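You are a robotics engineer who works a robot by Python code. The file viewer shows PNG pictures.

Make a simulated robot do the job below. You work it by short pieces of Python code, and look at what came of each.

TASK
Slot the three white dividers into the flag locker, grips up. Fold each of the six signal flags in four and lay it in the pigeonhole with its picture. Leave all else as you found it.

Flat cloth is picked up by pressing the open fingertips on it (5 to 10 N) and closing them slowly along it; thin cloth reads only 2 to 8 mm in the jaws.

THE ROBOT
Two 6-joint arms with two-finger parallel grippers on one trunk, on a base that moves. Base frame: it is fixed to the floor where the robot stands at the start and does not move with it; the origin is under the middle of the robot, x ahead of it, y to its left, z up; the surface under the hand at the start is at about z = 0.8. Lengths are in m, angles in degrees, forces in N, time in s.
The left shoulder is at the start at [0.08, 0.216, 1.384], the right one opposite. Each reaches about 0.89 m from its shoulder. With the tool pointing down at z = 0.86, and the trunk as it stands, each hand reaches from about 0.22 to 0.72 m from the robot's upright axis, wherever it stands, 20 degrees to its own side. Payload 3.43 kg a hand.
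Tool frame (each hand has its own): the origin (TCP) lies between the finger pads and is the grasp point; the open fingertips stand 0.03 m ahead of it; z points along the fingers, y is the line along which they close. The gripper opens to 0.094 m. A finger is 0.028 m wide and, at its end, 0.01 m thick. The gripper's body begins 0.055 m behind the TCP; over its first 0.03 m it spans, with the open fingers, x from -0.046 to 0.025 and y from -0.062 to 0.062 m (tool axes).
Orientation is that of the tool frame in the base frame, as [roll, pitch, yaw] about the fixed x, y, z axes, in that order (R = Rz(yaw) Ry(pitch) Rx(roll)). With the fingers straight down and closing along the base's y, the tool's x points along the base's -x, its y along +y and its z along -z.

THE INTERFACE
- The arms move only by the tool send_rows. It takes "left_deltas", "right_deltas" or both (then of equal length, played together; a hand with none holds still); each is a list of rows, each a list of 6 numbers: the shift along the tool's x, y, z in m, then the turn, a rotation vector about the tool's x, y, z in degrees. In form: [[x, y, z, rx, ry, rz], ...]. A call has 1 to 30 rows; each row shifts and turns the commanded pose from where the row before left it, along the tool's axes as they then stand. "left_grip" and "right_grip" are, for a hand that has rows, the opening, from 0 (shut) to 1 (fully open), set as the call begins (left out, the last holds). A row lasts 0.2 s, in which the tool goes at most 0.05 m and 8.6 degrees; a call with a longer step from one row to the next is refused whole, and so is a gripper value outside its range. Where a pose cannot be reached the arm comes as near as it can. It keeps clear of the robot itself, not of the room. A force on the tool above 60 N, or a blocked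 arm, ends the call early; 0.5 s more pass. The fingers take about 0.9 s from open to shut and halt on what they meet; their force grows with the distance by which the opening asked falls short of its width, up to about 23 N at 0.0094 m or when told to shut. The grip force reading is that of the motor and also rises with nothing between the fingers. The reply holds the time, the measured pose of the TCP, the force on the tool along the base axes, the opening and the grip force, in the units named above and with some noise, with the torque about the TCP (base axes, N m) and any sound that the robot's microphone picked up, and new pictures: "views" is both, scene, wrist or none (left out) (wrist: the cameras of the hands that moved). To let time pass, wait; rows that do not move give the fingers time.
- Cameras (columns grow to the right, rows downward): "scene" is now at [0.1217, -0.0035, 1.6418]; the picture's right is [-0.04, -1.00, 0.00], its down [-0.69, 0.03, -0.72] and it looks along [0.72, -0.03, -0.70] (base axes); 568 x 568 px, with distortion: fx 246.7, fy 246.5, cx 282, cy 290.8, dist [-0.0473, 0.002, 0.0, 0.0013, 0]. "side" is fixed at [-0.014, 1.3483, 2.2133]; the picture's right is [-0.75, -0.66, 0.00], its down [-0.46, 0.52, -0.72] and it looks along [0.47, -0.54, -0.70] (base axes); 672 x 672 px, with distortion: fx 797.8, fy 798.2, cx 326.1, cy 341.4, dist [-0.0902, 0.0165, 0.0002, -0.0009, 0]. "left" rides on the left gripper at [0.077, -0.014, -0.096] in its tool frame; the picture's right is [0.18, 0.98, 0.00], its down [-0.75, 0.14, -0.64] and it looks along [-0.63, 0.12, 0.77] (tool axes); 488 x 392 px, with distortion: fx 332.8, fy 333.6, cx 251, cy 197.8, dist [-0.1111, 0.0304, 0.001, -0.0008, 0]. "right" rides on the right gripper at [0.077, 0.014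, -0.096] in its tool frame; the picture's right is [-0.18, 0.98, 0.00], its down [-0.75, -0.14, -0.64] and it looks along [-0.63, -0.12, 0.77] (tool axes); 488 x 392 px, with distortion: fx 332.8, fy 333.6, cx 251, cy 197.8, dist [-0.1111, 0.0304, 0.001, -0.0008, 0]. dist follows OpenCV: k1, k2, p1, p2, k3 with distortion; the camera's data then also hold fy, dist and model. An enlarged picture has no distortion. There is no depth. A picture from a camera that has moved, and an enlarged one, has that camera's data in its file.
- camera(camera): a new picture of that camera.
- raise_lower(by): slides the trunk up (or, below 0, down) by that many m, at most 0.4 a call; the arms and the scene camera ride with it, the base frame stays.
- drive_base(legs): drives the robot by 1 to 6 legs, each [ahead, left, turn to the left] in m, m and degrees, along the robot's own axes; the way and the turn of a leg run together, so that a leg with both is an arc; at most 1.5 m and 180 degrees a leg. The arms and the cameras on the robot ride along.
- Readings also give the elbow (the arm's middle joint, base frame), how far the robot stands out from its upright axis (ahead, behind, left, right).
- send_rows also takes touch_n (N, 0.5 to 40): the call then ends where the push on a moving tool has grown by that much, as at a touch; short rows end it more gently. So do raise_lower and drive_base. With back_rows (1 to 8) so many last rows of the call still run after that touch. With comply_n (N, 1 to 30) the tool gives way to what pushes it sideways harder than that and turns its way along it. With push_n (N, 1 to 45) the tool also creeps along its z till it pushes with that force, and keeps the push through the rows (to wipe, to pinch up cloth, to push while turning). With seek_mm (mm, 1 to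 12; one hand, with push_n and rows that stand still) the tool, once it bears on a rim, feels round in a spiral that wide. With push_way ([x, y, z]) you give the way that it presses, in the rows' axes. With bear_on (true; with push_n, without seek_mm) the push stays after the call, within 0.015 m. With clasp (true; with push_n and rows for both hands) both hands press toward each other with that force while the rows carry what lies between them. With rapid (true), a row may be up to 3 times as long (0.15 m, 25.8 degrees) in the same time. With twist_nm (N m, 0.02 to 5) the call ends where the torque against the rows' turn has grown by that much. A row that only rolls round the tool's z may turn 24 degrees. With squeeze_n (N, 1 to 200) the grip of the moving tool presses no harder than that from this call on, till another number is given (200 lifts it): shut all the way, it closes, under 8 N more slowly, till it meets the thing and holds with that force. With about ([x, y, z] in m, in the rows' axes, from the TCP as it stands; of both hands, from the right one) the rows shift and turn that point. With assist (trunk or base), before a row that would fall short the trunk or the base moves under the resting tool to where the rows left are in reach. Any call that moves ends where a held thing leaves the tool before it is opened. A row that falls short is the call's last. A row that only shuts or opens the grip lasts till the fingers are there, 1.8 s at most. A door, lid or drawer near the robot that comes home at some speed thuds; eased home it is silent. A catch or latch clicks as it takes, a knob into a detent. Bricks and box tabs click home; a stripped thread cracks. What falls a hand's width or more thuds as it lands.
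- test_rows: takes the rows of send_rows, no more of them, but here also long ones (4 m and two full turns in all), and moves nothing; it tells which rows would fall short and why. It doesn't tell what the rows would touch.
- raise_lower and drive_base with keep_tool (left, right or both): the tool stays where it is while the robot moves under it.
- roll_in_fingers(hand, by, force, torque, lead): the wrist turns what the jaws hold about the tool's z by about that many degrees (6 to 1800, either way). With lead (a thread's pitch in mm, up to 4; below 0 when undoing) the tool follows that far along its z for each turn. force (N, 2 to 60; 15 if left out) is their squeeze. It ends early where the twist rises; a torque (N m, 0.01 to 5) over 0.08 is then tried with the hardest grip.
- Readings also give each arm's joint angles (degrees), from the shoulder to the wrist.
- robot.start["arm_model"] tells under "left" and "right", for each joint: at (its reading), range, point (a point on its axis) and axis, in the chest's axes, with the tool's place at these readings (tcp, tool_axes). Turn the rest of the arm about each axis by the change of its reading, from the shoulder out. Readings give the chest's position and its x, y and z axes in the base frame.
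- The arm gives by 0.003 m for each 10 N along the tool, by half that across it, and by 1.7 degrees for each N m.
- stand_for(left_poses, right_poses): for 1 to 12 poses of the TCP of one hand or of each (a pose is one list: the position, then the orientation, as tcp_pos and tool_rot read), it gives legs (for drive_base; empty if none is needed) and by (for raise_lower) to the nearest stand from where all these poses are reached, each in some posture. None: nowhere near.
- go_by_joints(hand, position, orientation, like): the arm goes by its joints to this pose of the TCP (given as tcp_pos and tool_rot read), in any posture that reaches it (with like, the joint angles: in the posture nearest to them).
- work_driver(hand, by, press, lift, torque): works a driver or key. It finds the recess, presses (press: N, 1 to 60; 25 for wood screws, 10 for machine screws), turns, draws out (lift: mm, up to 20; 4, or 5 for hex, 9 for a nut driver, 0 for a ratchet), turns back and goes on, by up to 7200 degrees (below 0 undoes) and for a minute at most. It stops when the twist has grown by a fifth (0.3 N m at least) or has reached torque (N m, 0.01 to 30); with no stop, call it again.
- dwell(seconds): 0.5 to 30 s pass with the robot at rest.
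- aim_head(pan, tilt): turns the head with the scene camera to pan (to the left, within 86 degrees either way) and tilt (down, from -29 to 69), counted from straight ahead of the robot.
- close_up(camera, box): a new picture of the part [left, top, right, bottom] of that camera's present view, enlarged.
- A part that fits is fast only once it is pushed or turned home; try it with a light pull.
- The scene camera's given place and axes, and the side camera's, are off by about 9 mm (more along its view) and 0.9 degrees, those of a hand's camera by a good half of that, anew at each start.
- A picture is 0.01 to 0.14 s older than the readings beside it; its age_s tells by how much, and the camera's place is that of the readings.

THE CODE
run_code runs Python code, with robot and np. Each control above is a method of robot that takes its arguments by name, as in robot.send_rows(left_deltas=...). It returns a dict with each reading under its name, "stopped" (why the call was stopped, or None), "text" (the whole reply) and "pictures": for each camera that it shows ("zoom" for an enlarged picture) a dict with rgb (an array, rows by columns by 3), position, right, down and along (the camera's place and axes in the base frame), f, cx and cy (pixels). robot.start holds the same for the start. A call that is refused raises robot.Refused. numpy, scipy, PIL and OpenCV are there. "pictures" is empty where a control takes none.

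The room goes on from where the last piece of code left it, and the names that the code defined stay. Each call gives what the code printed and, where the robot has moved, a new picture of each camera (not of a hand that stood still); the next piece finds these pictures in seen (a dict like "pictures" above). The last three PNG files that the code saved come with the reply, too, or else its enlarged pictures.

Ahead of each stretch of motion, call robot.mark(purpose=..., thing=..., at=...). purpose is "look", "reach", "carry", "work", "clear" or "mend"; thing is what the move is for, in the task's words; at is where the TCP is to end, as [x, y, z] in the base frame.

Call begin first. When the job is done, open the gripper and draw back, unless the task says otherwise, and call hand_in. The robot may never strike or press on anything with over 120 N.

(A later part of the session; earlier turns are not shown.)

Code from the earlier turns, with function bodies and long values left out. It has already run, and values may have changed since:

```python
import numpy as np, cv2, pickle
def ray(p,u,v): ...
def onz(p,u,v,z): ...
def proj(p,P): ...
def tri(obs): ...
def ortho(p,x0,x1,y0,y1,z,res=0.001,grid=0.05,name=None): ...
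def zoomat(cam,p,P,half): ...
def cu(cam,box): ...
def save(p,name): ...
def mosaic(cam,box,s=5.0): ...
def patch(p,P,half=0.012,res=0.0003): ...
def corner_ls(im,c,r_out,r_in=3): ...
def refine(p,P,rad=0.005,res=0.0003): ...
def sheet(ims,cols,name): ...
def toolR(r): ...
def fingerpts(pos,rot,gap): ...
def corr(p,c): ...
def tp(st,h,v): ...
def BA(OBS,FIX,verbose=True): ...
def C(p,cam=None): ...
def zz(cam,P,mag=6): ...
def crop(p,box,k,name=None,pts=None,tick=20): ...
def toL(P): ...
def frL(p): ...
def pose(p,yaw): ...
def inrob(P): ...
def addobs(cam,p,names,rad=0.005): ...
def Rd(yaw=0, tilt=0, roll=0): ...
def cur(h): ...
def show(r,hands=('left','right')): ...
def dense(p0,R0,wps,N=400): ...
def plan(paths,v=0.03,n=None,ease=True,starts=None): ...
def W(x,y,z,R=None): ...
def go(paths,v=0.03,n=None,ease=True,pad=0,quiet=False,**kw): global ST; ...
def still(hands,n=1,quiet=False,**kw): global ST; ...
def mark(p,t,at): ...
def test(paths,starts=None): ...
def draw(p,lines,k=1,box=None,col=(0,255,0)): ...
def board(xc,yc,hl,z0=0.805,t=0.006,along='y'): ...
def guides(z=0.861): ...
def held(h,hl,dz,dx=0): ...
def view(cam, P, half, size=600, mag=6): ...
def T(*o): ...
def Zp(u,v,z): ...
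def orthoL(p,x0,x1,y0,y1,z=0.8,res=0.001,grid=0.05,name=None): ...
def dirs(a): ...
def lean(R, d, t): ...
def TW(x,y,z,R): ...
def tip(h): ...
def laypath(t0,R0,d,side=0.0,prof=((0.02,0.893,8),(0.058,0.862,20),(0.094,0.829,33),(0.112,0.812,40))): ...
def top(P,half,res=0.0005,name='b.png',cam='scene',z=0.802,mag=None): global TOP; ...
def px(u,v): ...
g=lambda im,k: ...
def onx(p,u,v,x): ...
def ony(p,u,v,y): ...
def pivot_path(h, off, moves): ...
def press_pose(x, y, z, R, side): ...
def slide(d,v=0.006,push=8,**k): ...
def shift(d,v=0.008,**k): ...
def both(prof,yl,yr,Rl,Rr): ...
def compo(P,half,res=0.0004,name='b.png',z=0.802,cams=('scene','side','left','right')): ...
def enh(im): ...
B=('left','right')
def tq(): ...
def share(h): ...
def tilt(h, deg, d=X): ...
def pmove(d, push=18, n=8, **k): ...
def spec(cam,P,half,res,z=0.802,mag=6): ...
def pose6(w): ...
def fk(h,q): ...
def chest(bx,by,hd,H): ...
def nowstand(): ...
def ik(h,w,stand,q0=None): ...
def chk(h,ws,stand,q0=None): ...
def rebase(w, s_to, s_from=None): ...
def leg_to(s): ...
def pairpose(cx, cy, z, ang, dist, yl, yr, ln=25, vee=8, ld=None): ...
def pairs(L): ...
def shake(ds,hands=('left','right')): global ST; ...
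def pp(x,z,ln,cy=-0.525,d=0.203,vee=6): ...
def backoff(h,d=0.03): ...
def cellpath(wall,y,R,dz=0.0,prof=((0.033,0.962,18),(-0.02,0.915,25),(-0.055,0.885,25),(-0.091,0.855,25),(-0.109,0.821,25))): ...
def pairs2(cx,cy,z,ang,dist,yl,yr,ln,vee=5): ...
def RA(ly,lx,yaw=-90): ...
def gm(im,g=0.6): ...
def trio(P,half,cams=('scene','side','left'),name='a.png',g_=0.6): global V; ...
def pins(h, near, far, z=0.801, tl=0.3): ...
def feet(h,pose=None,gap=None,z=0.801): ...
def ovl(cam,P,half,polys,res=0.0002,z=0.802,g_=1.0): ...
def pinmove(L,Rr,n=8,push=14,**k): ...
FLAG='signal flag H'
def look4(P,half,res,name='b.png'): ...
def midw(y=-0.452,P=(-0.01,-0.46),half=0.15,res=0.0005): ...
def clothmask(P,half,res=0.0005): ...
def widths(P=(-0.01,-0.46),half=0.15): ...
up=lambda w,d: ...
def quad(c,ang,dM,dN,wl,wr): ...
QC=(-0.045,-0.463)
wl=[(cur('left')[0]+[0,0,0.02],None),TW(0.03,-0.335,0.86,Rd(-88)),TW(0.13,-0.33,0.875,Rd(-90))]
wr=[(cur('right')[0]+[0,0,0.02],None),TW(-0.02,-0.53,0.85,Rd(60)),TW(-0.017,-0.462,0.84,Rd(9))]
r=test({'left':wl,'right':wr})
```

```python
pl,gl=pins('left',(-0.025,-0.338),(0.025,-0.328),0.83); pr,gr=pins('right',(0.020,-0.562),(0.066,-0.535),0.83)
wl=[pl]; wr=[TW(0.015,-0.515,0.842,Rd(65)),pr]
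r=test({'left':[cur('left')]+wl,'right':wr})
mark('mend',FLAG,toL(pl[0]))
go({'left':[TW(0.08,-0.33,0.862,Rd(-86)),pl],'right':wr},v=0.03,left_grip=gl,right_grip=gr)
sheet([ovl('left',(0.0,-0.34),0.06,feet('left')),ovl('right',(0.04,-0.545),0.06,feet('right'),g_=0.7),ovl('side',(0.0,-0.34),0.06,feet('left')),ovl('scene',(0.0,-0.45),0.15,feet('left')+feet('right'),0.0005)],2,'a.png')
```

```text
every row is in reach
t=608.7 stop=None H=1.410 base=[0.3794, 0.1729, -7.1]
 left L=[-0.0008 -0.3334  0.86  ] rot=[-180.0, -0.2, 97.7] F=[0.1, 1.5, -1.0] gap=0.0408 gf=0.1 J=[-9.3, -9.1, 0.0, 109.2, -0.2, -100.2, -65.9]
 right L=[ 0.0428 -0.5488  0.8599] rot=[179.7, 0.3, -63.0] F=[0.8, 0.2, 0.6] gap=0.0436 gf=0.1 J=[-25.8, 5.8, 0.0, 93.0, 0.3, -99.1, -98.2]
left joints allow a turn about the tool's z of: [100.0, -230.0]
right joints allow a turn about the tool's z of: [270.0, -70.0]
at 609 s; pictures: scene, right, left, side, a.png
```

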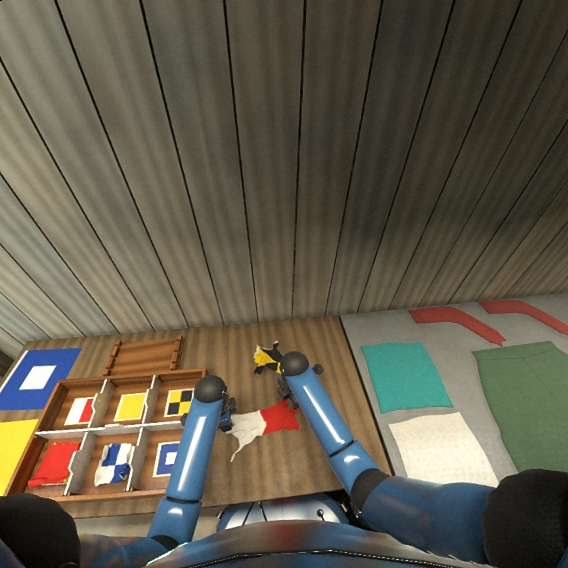

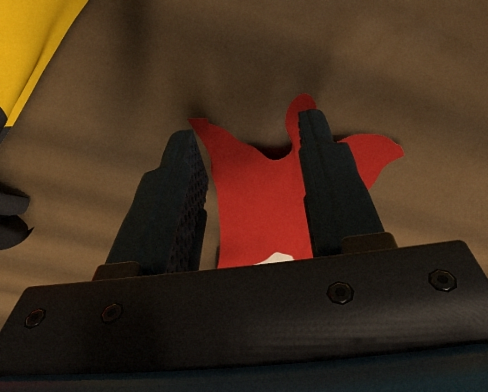

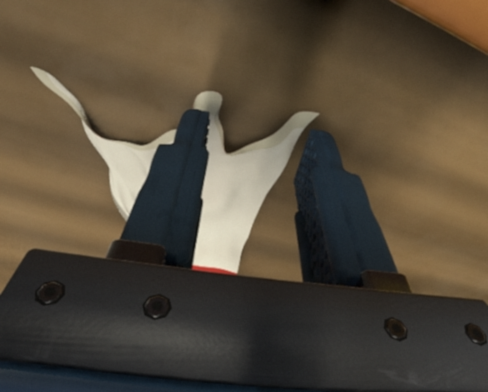

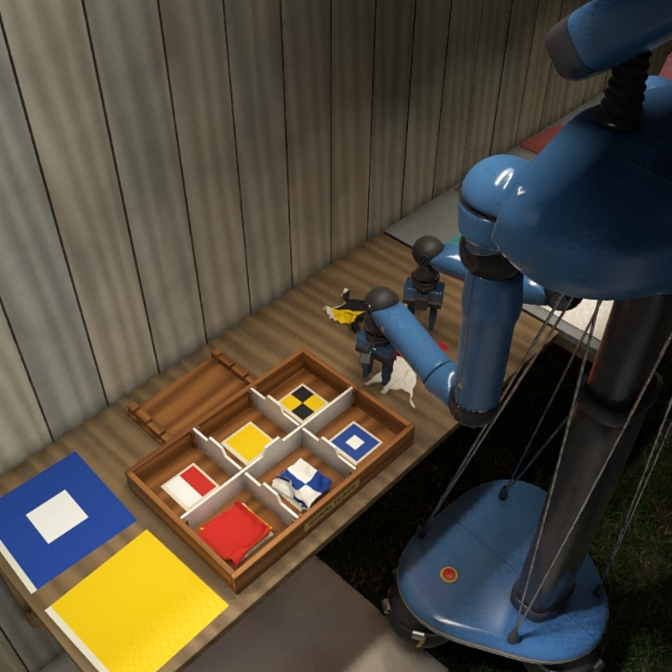

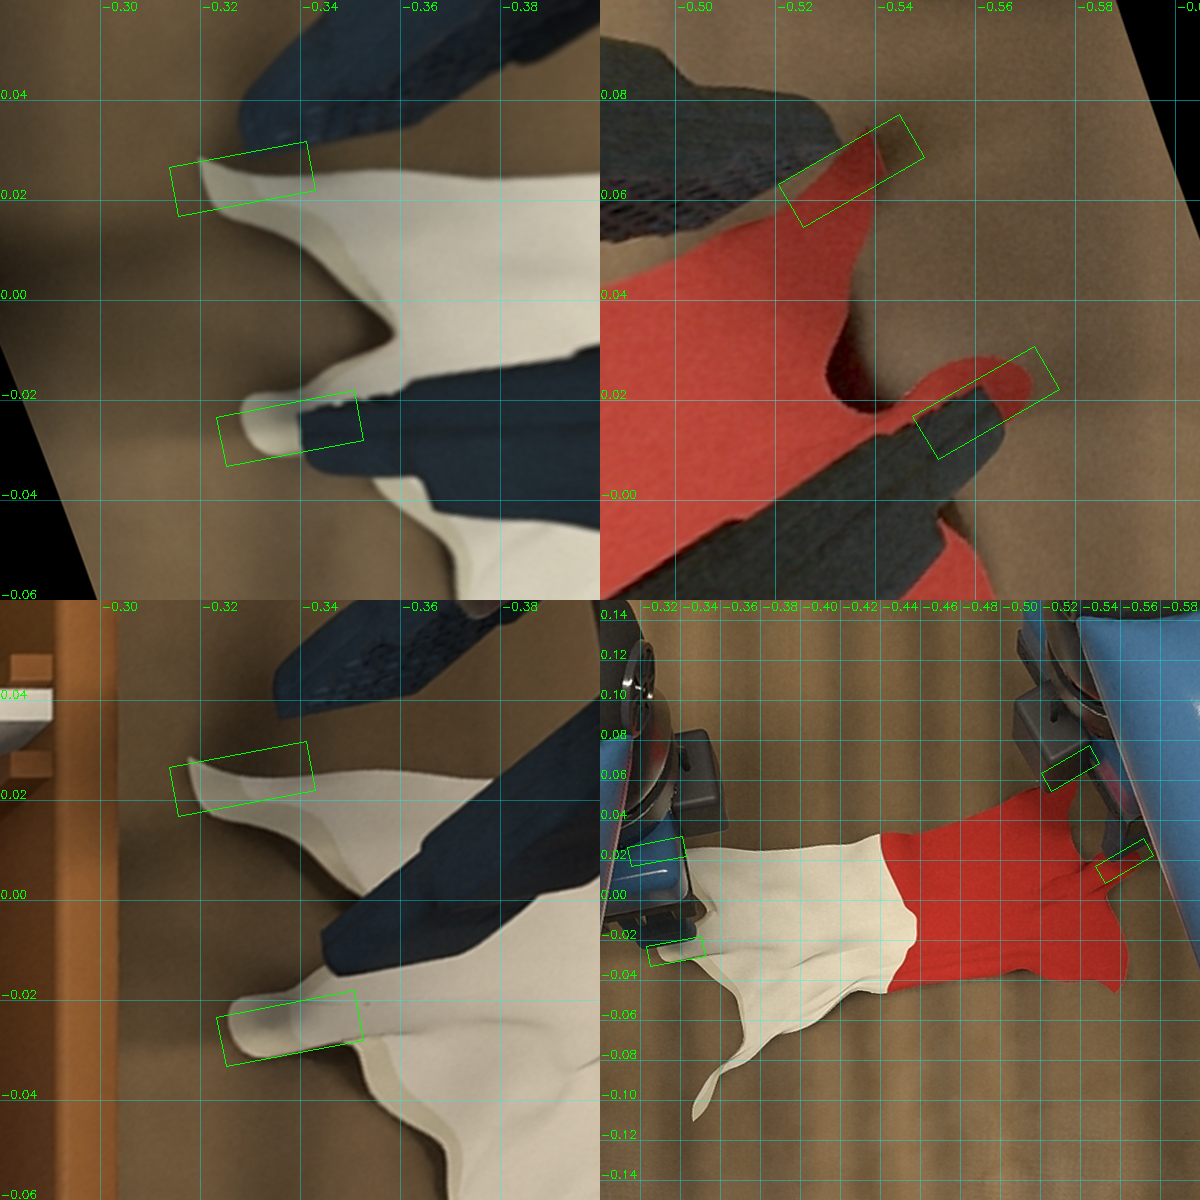

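```python
pl,gl=pins('left',(-0.0235,-0.338),(0.0275,-0.329),0.803); pr,gr=pins('right',(0.022,-0.5615),(0.0685,-0.535),0.803)
mark('mend',FLAG,toL(pl[0]))
go({'left':[pl],'right':[pr]},v=0.01,quiet=True)
still(B,5,push_n=22); share('left'); share('right')
def quad(c,ang,dF,dN,wl,wr):
    a=np.radians(ang); v=np.array([np.cos(a),np.sin(a)]); u=np.array([-v[1],v[0]]); c=np.array(c)
    return (c+u*dN/2-v*wl/2,c+u*dF/2+v*wl/2),(c-u*dN/2-v*wr/2,c-u*dF/2+v*wr/2)
QC=(0.023,-0.445)
pinmove(*quad(QC,11,0.240,0.236,0.062,0.062),n=10,push=22,pad=2)
widths((0.01,-0.45))
look4((0.01,-0.45),0.15,0.0005)
```

```text
t=611.1 stop=None H=1.410 base=[0.3794, 0.1729, -7.1]
 left L=[ 0.0026 -0.333   0.8306] rot=[-179.9, 0.1, 97.2] F=[0.3, 4.9, 23.3] gap=0.0404 gf=0.0 J=[-8.7, -8.2, 0.0, 102.8, 0.2, -94.8, -67.0]
 right L=[ 0.0457 -0.5482  0.8309] rot=[-179.9, -0.1, -63.6] F=[2.4, -5.1, 23.4] gap=0.0436 gf=0.0 J=[-25.8, 6.6, 0.0, 86.5, 0.0, -93.2, -97.7]
left_mean force: [0.9, 3.98, 15.82]
right_mean force: [2.2, -3.92, 16.63]
left joints allow a turn about the tool's z of: [100.0, -240.0]
right joints allow a turn about the tool's z of: [270.0, -70.0]
left F [ 0.3  4.9 23.3] M [-0.26  0.21  0.  ] centre of load x -0.0094 y -0.0175  half span 0.0252
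right F [ 2.4 -5.1 23.4] M [ 0.12  0.58 -0.08] centre of load x -0.0279 y 0.0117  half span 0.0268
t=614.0 stop=None H=1.410 base=[0.3794, 0.1729, -7.1]
 left L=[ 0.0029 -0.3308  0.8306] rot=[-179.9, 0.5, 99.7] F=[4.3, -7.1, 20.0] gap=0.0520 gf=0.0 J=[-8.1, -8.5, 0.0, 103.1, 0.5, -94.6, -65.1]
 right L=[ 0.047  -0.5594  0.8308] rot=[179.9, 0.7, -83.8] F=[-0.2, 4.7, 22.3] gap=0.0512 gf=0.0 J=[-23.9, 6.1, 0.0, 87.2, 0.8, -93.4, -79.5]
left_mean force: [4.7, -6.27, 21.38]
right_mean force: [0.93, 4.37, 21.66]
left joints allow a turn about the tool's z of: [100.0, -230.0]
right joints allow a turn about the tool's z of: [250.0, -90.0]
left F [ 4.3 -7.1 20. ] M [-0.08  0.32  0.06] centre of load x -0.0225 y 0.0067  half span 0.0310
right F [-0.2  4.7 22.3] M [ 0.08  0.09 -0.04] centre of load x -0.0038 y -0.0027  half span 0.0306
area 0.0144 [(-0.1027, 0.0302), (-0.0242, 0.0338), (-0.0167, 0.0388), (-0.0212, 0.0462), (-0.0212, 0.0562), (-0.0342, 0.0458)]
at 614 s; pictures: scene, right, left, side, b.png
```

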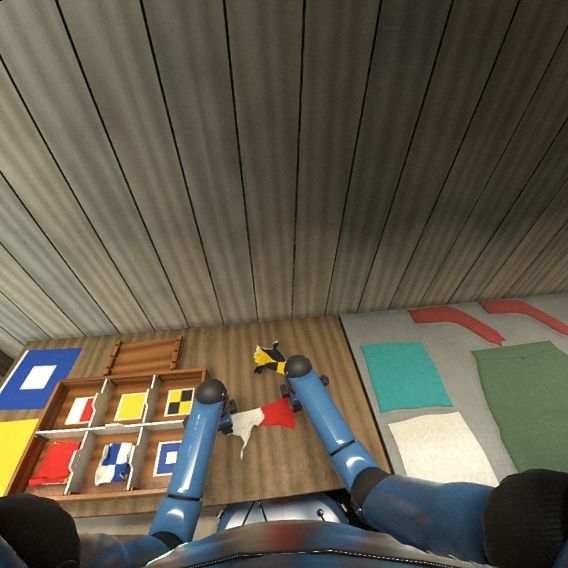

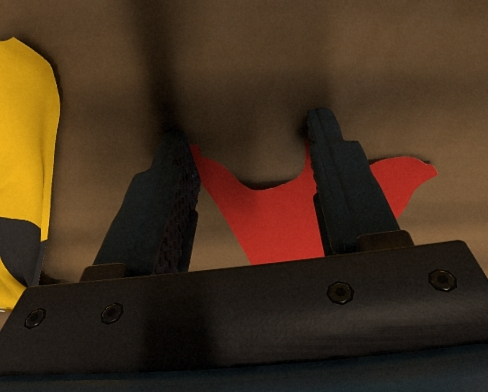

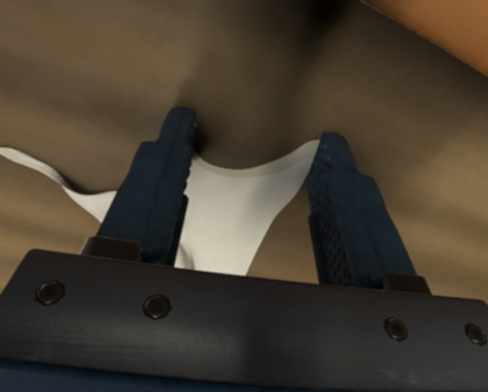

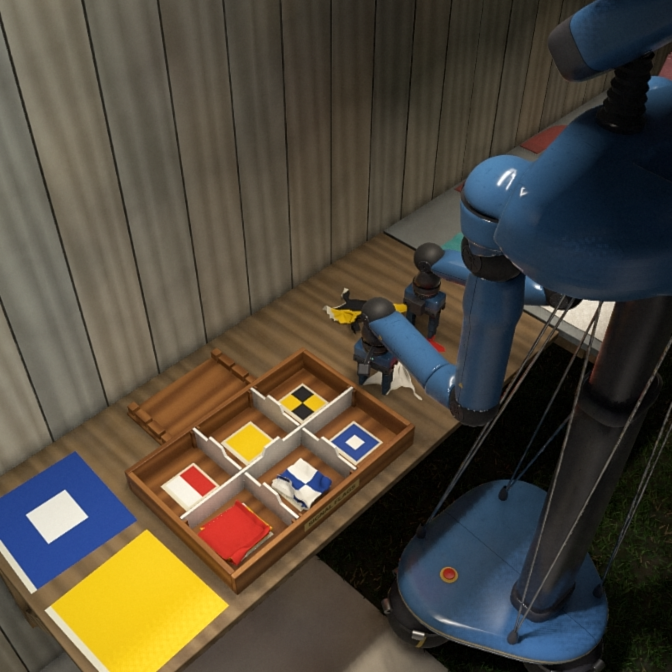

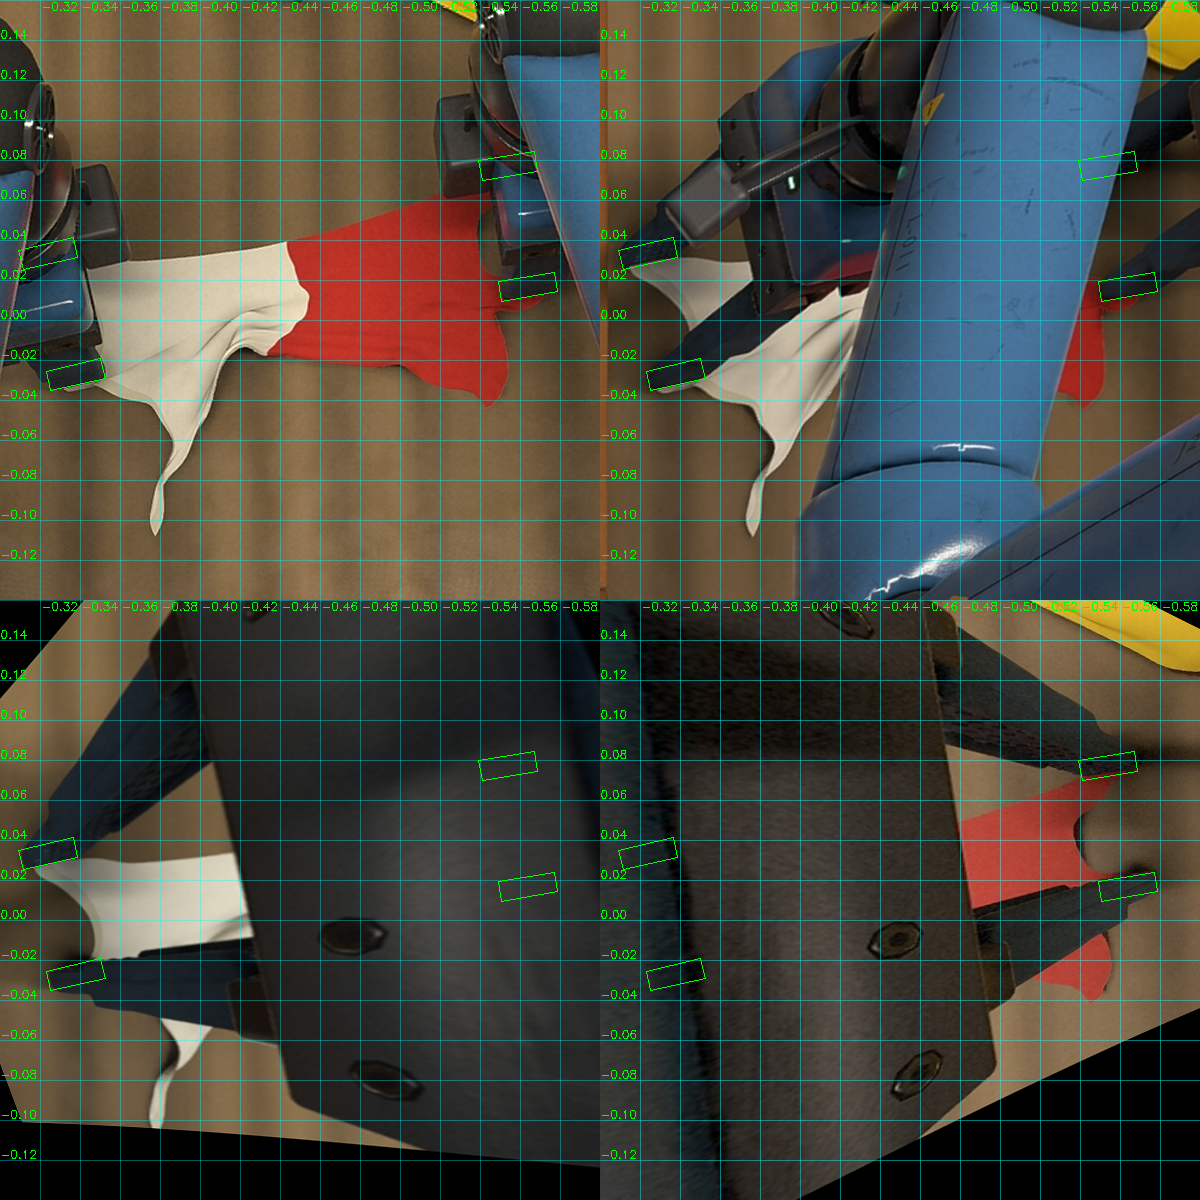

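```python
pinmove(*quad(QC,11,0.254,0.250,0.068,0.068),n=6,push=24,pad=2)
widths((0.01,-0.45))
look4((0.01,-0.45),0.15,0.0005)
```

```text
t=615.7 stop=None H=1.410 base=[0.3794, 0.1729, -7.1]
 left L=[-0.0006 -0.3231  0.8306] rot=[-179.9, 0.8, 99.8] F=[3.3, -13.5, 23.9] gap=0.0576 gf=0.1 J=[-6.6, -9.2, 0.0, 103.8, 0.8, -94.5, -66.4]
 right L=[ 0.0466 -0.5664  0.8308] rot=[-180.0, 0.6, -83.8] F=[1.8, 11.6, 24.8] gap=0.0580 gf=0.0 J=[-22.9, 5.7, 0.0, 87.7, 0.6, -93.4, -80.4]
left_mean force: [3.04, -13.4, 24.16]
right_mean force: [2.31, 12.06, 23.56]
left joints allow a turn about the tool's z of: [100.0, -230.0]
right joints allow a turn about the tool's z of: [250.0, -90.0]
left F [  3.3 -13.5  23.9] M [-0.05 -0.04  0.12] centre of load x -0.0025 y 0.0149  half span 0.0338
right F [ 1.8 11.6 24.8] M [ 0.3   0.77 -0.2 ] centre of load x -0.0332 y -0.0019  half span 0.0340
area 0.0156 [(-0.0733, 0.0298), (-0.0403, 0.0328), (-0.0202, 0.0378), (-0.0217, 0.0442), (-0.0207, 0.0532), (-0.0348, 0.0578)]
at 616 s; pictures: scene, right, left, side, b.png
```

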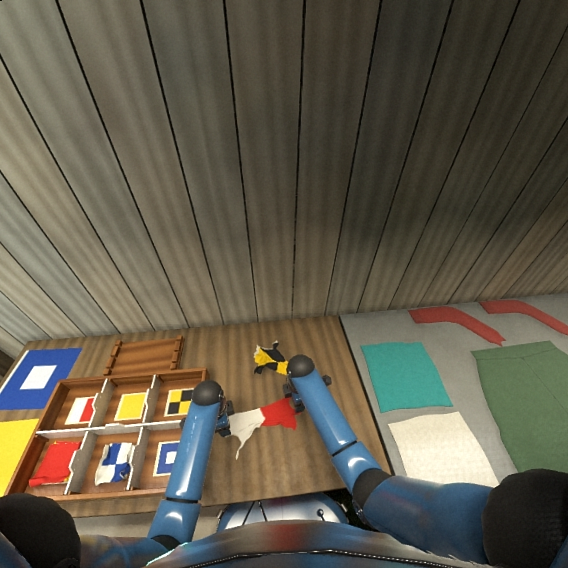

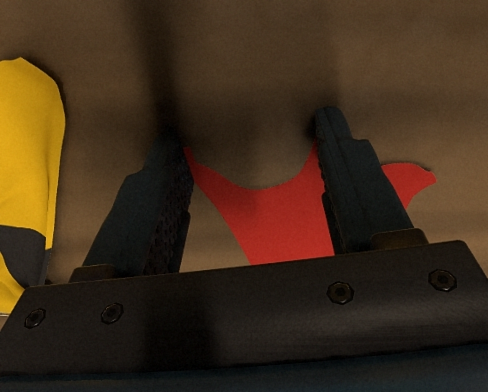

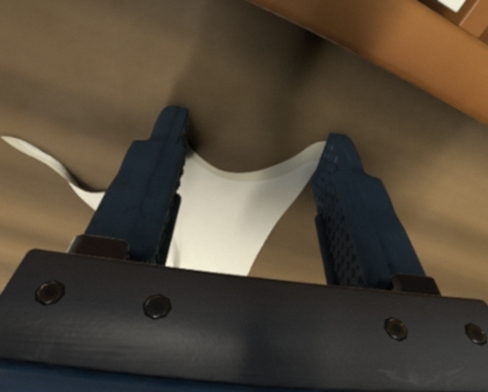

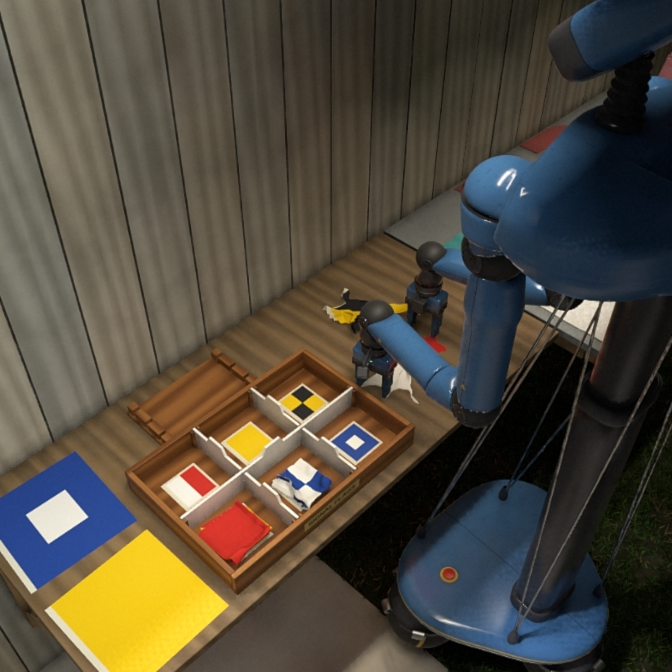

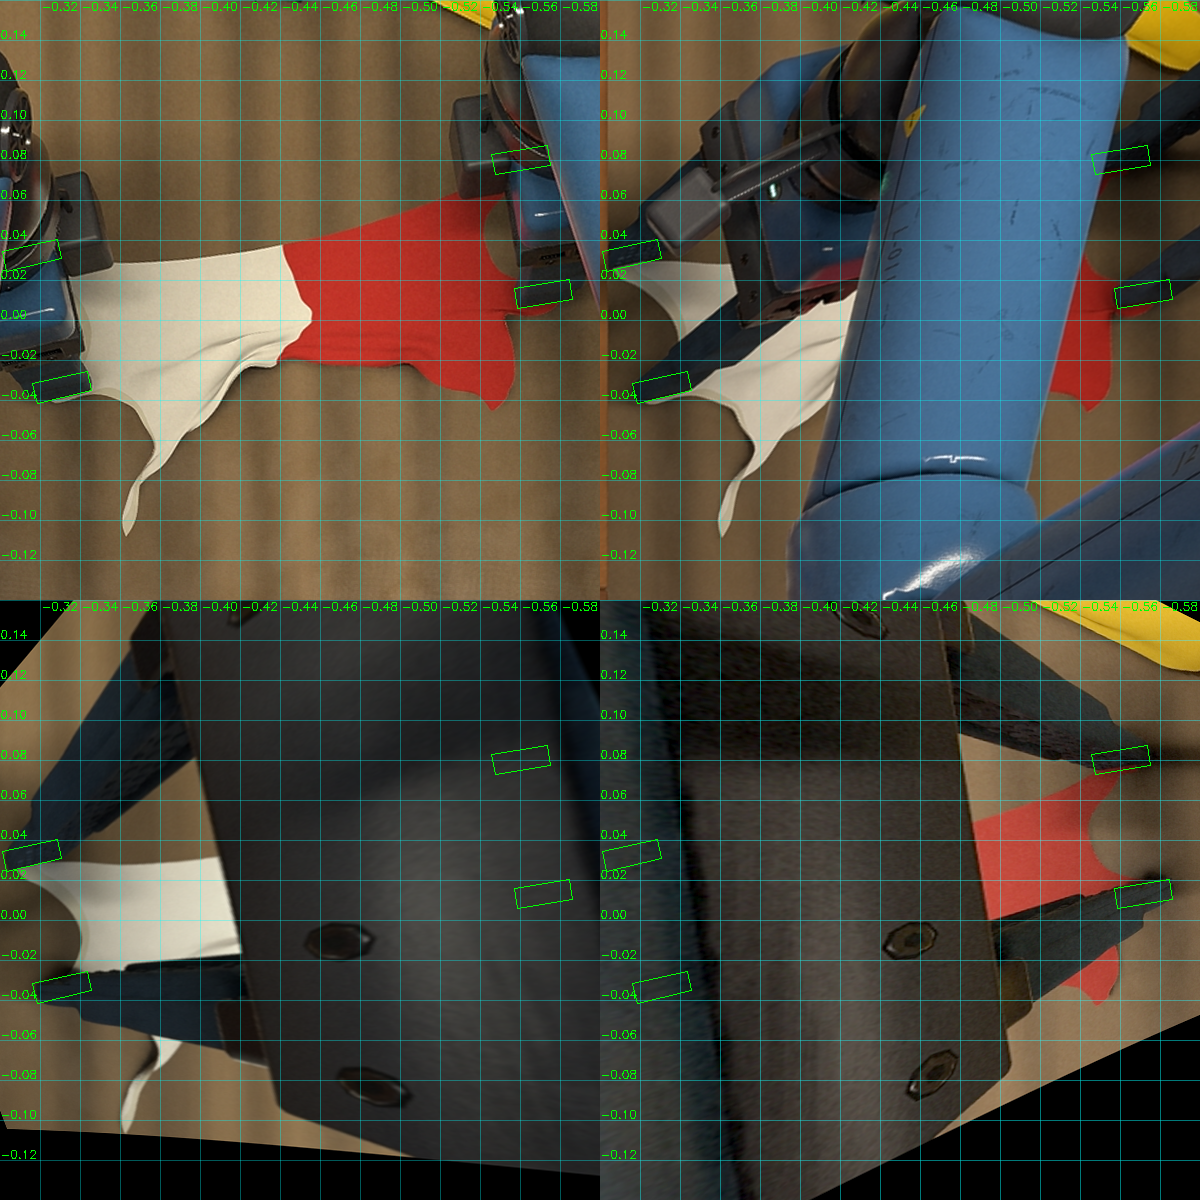

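```python
pinmove(*quad(QC,11,0.252,0.248,0.079,0.079),n=3,push=24,quiet=True)
widths((0.01,-0.45))
pinmove(*quad(QC,11,0.250,0.246,0.090,0.090),n=3,push=24,pad=2)
widths((0.01,-0.45))
look4((0.01,-0.45),0.15,0.0005)
```

```text
left F [ 0.8 -8.7 22.8] M [-0.4  -0.14 -0.09] centre of load x 0.0051 y -0.0061  half span 0.0388
right F [-0.2  9.5 22.2] M [ 0.43  0.14 -0.14] centre of load x -0.0060 y 0.0065  half span 0.0390
area 0.0151 [(-0.0678, 0.0353), (-0.0318, 0.0393), (-0.0088, 0.0442), (-0.0148, 0.0508), (-0.0158, 0.0598), (-0.0338, 0.0618)]
t=617.8 stop=None H=1.410 base=[0.3794, 0.173, -7.1]
 left L=[-0.0017 -0.3216  0.8306] rot=[-179.9, -0.4, 98.9] F=[-0.6, -6.4, 21.5] gap=0.0780 gf=0.1 J=[-7.0, -9.0, 0.0, 103.5, -0.2, -95.0, -67.0]
 right L=[ 0.0466 -0.5685  0.8309] rot=[179.9, -0.3, -83.6] F=[-1.9, 4.5, 24.7] gap=0.0780 gf=0.1 J=[-23.0, 5.9, 0.0, 87.4, -0.2, -93.6, -80.5]
left_mean force: [-2.0, -3.72, 24.72]
right_mean force: [-0.58, 3.91, 24.46]
left joints allow a turn about the tool's z of: [100.0, -230.0]
right joints allow a turn about the tool's z of: [250.0, -90.0]
left F [-0.6 -6.4 21.5] M [-0.26 -0.14 -0.2 ] centre of load x 0.0073 y -0.0032  half span 0.0440
right F [-1.9  4.5 24.7] M [ 0.41  0.03 -0.12] centre of load x 0.0011 y 0.0111  half span 0.0440
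area 0.0158 [(-0.0698, 0.0383), (-0.0358, 0.0412), (-0.0073, 0.0458), (-0.0143, 0.0518), (-0.0153, 0.0612), (-0.0363, 0.0592)]
at 618 s; pictures: scene, right, left, side, b.png
```

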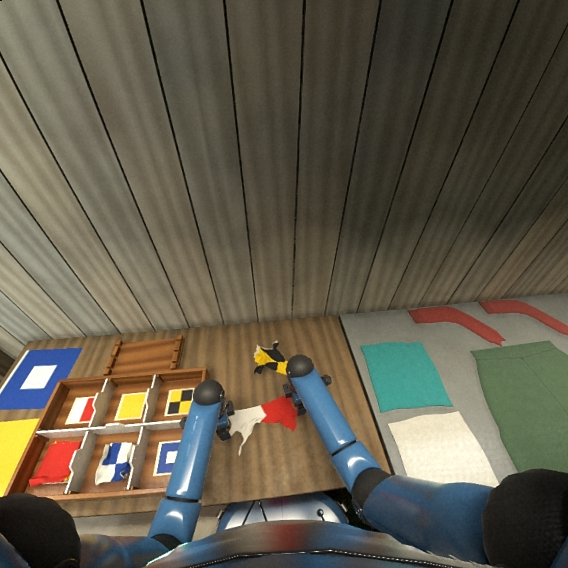

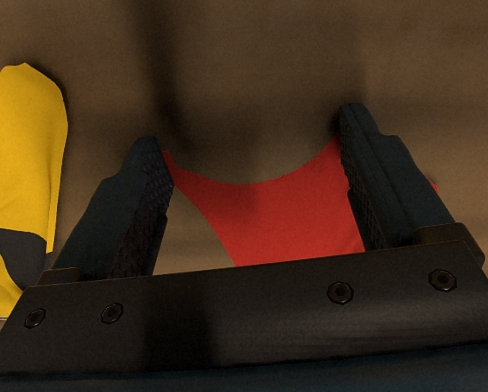

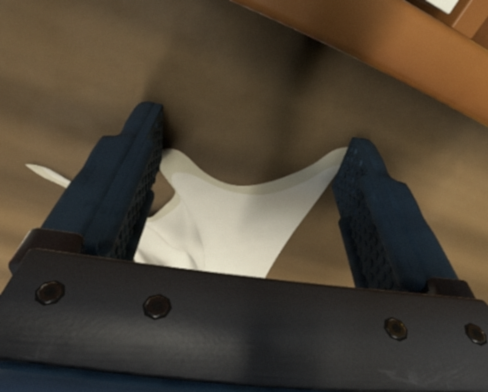

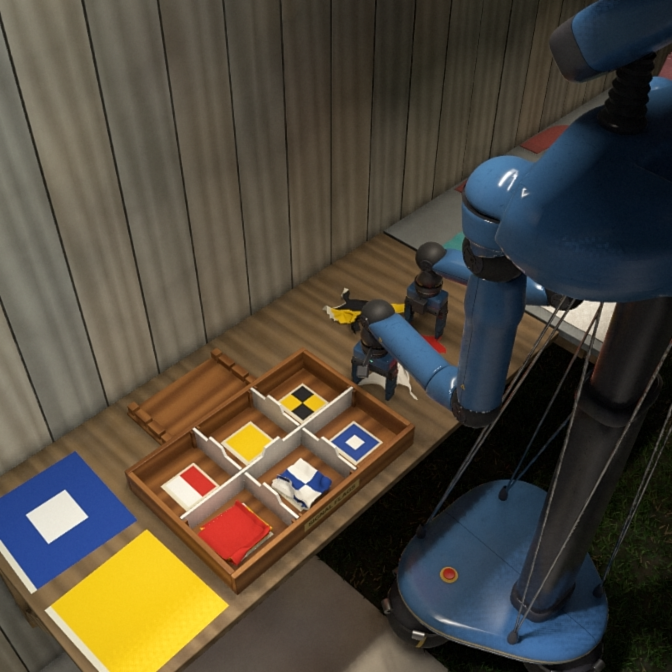

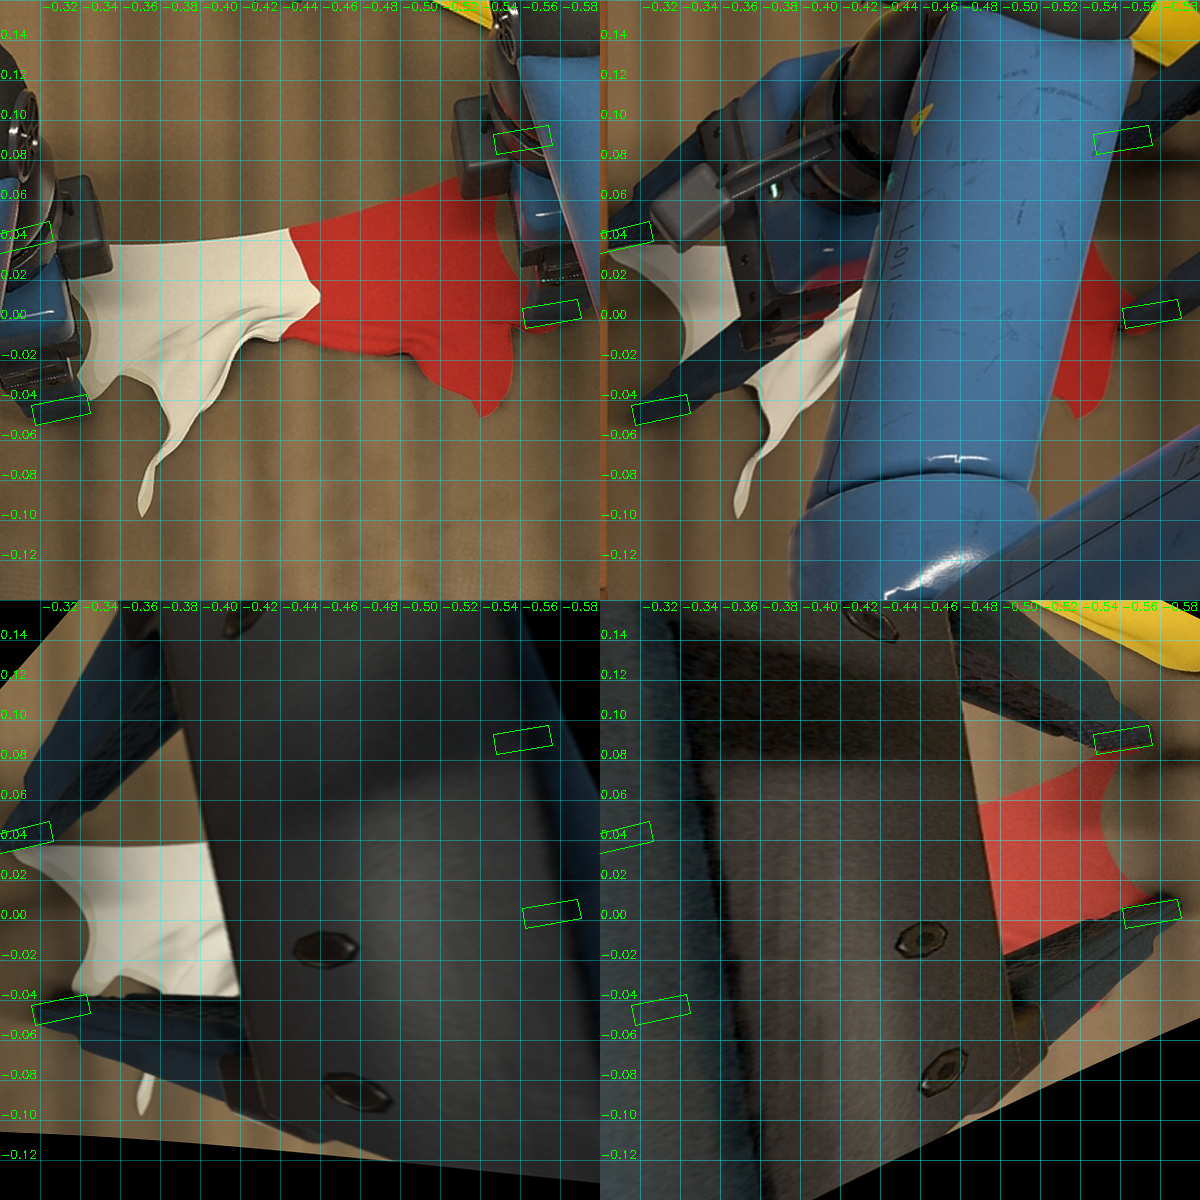

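```python
mark('clear',FLAG,toL(cur('left')[0])+[0,0,0.03])
shift({'left':[0,0,0.012],'right':[0,0,0.012]},v=0.008,quiet=True)
wl=[(cur('left')[0]+[0,0,0.014],None),TW(0.06,-0.325,0.865,Rd(-85)),TW(0.13,-0.33,0.875,Rd(-90))]
wr=[(cur('right')[0]+[0,0,0.012],None),TW(0.03,-0.515,0.845,Rd(60)),TW(0.012,-0.448,0.835,Rd(11))]
r=test({'left':wl,'right':wr})
if r['text'].startswith('every'):
    mark('reach',FLAG,toL(wr[-1][0]))
    go({'left':wl,'right':wr},v=0.03,right_grip=0.82,left_grip=0.6)
    pol=feet('right')
    sheet([ovl(c,(0.01,-0.45),0.15,pol,0.0005,g_=(0.7 if c=='right' else 1.0)) for c in('scene','side','left','right')],2,'b.png')
```

```text
every row is in reach
t=624.3 stop=None H=1.410 base=[0.3794, 0.1729, -7.1]
 left L=[ 0.1302 -0.3295  0.9043] rot=[-179.9, 0.2, 87.0] F=[-0.9, 0.5, -0.3] gap=0.0568 gf=0.2 J=[-4.6, 11.7, 0.0, 93.4, 0.2, -105.2, -81.2]
 right L=[ 0.0118 -0.4485  0.8637] rot=[-180.0, 0.1, -171.8] F=[-0.3, -1.7, -1.5] gap=0.0770 gf=0.0 J=[-40.6, 9.2, 0.0, 89.4, 0.0, -98.5, 25.3]
left joints allow a turn about the tool's z of: [90.0, -250.0]
right joints allow a turn about the tool's z of: [140.0, -190.0]
at 624 s; pictures: scene, right, left, side, b.png
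```

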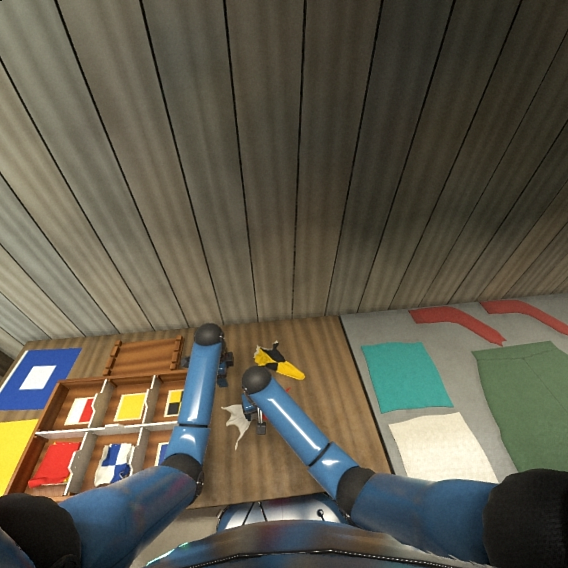

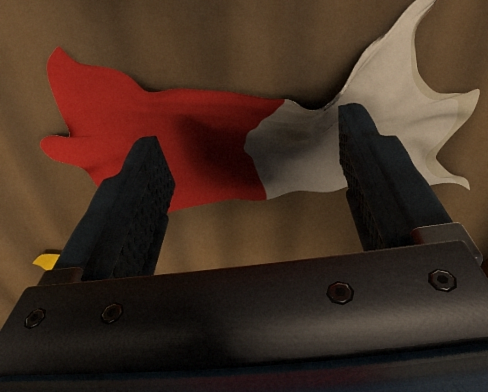

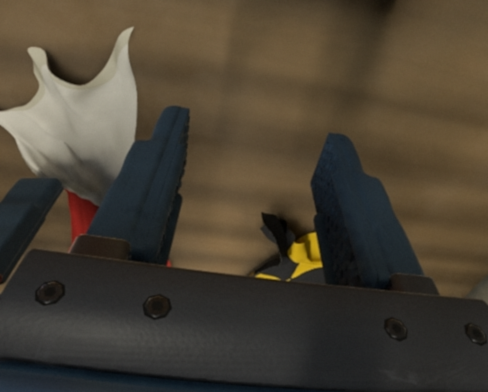

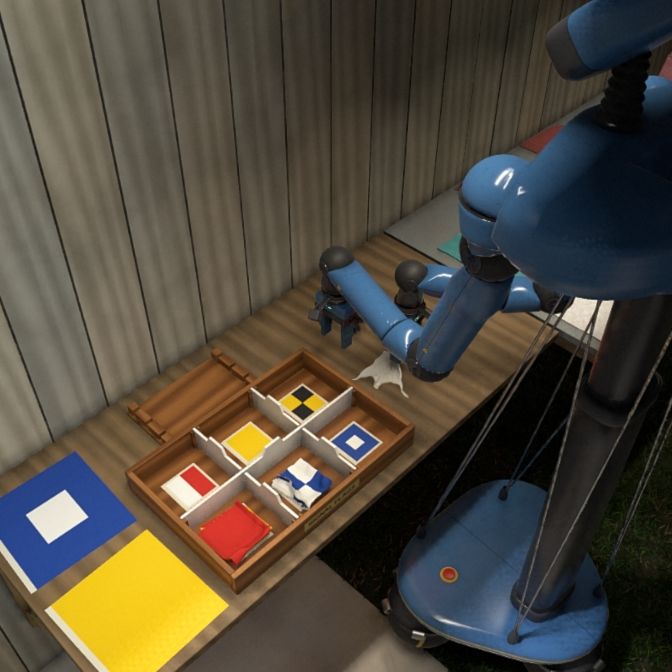

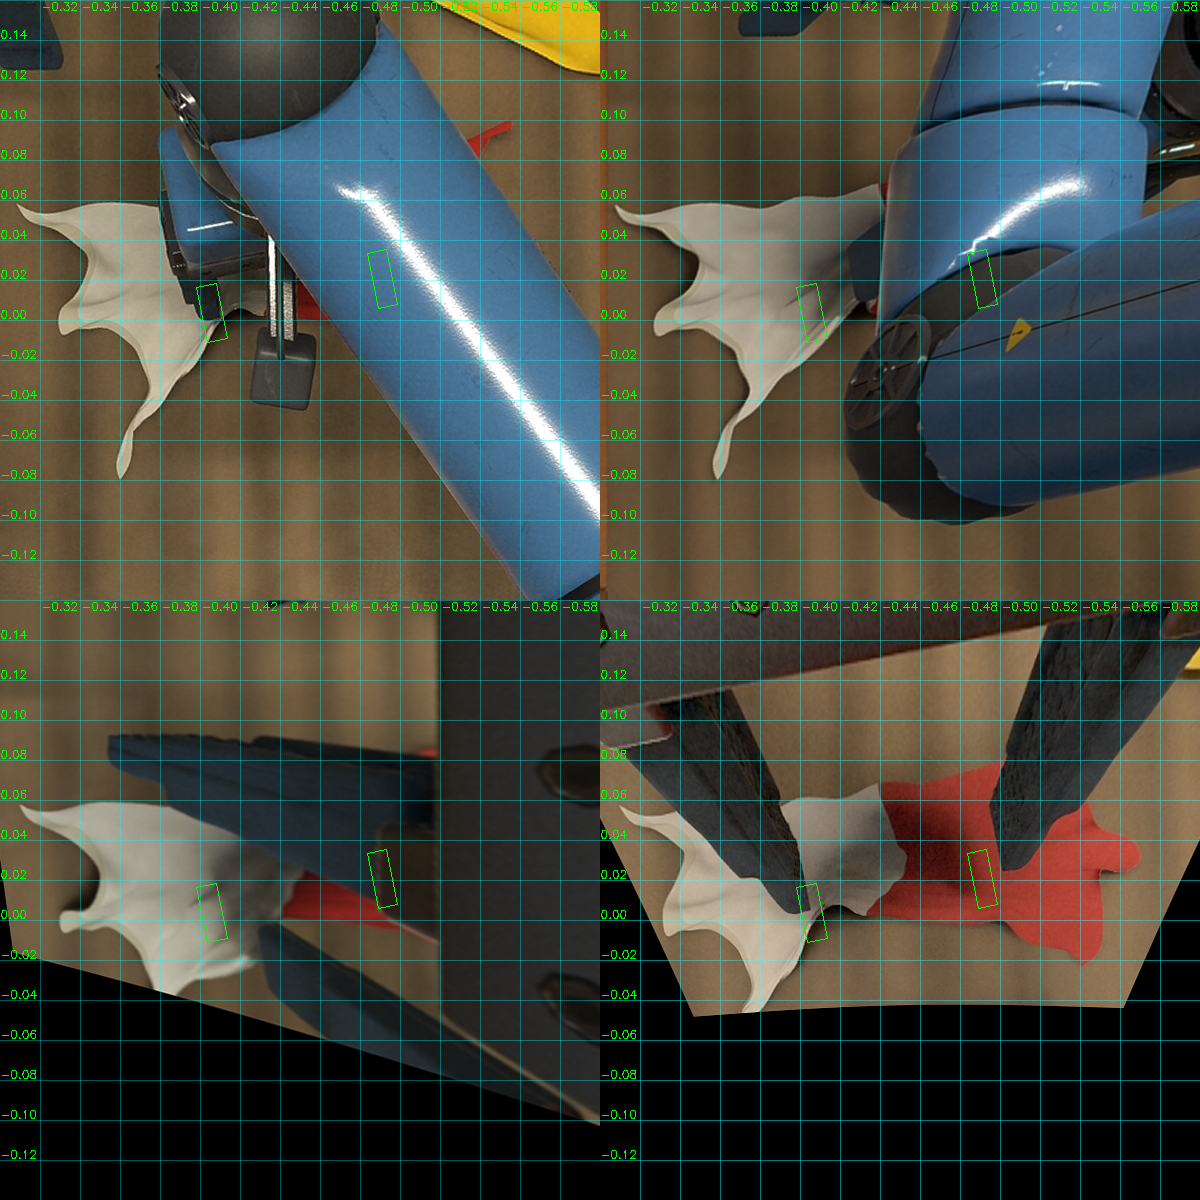

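```python
def enh(im,s=25,k=4):
    g_=im.astype(np.float32).mean(2); b=cv2.GaussianBlur(g_,(0,0),s); d=(cv2.GaussianBlur(g_,(0,0),0.8)/np.maximum(b,1)-1)*k*255+128
    return np.repeat(np.clip(d,0,255).astype(np.uint8)[...,None],3,2)
z1=cu('right',[235,90,365,205]); z2=cu('right',[360,40,488,200])
print(z1['rgb'].shape,z2['rgb'].shape)
a=cv2.resize(z1['rgb'],(900,723),interpolation=cv2.INTER_CUBIC); b=cv2.resize(z2['rgb'],(900,723),interpolation=cv2.INTER_CUBIC)
sheet([gm(a,0.6),enh(a),gm(b,0.6),enh(b)],2,'a.png')
```

```text
(392, 488, 3) (392, 488, 3)
at 624 s; pictures: a.png
```

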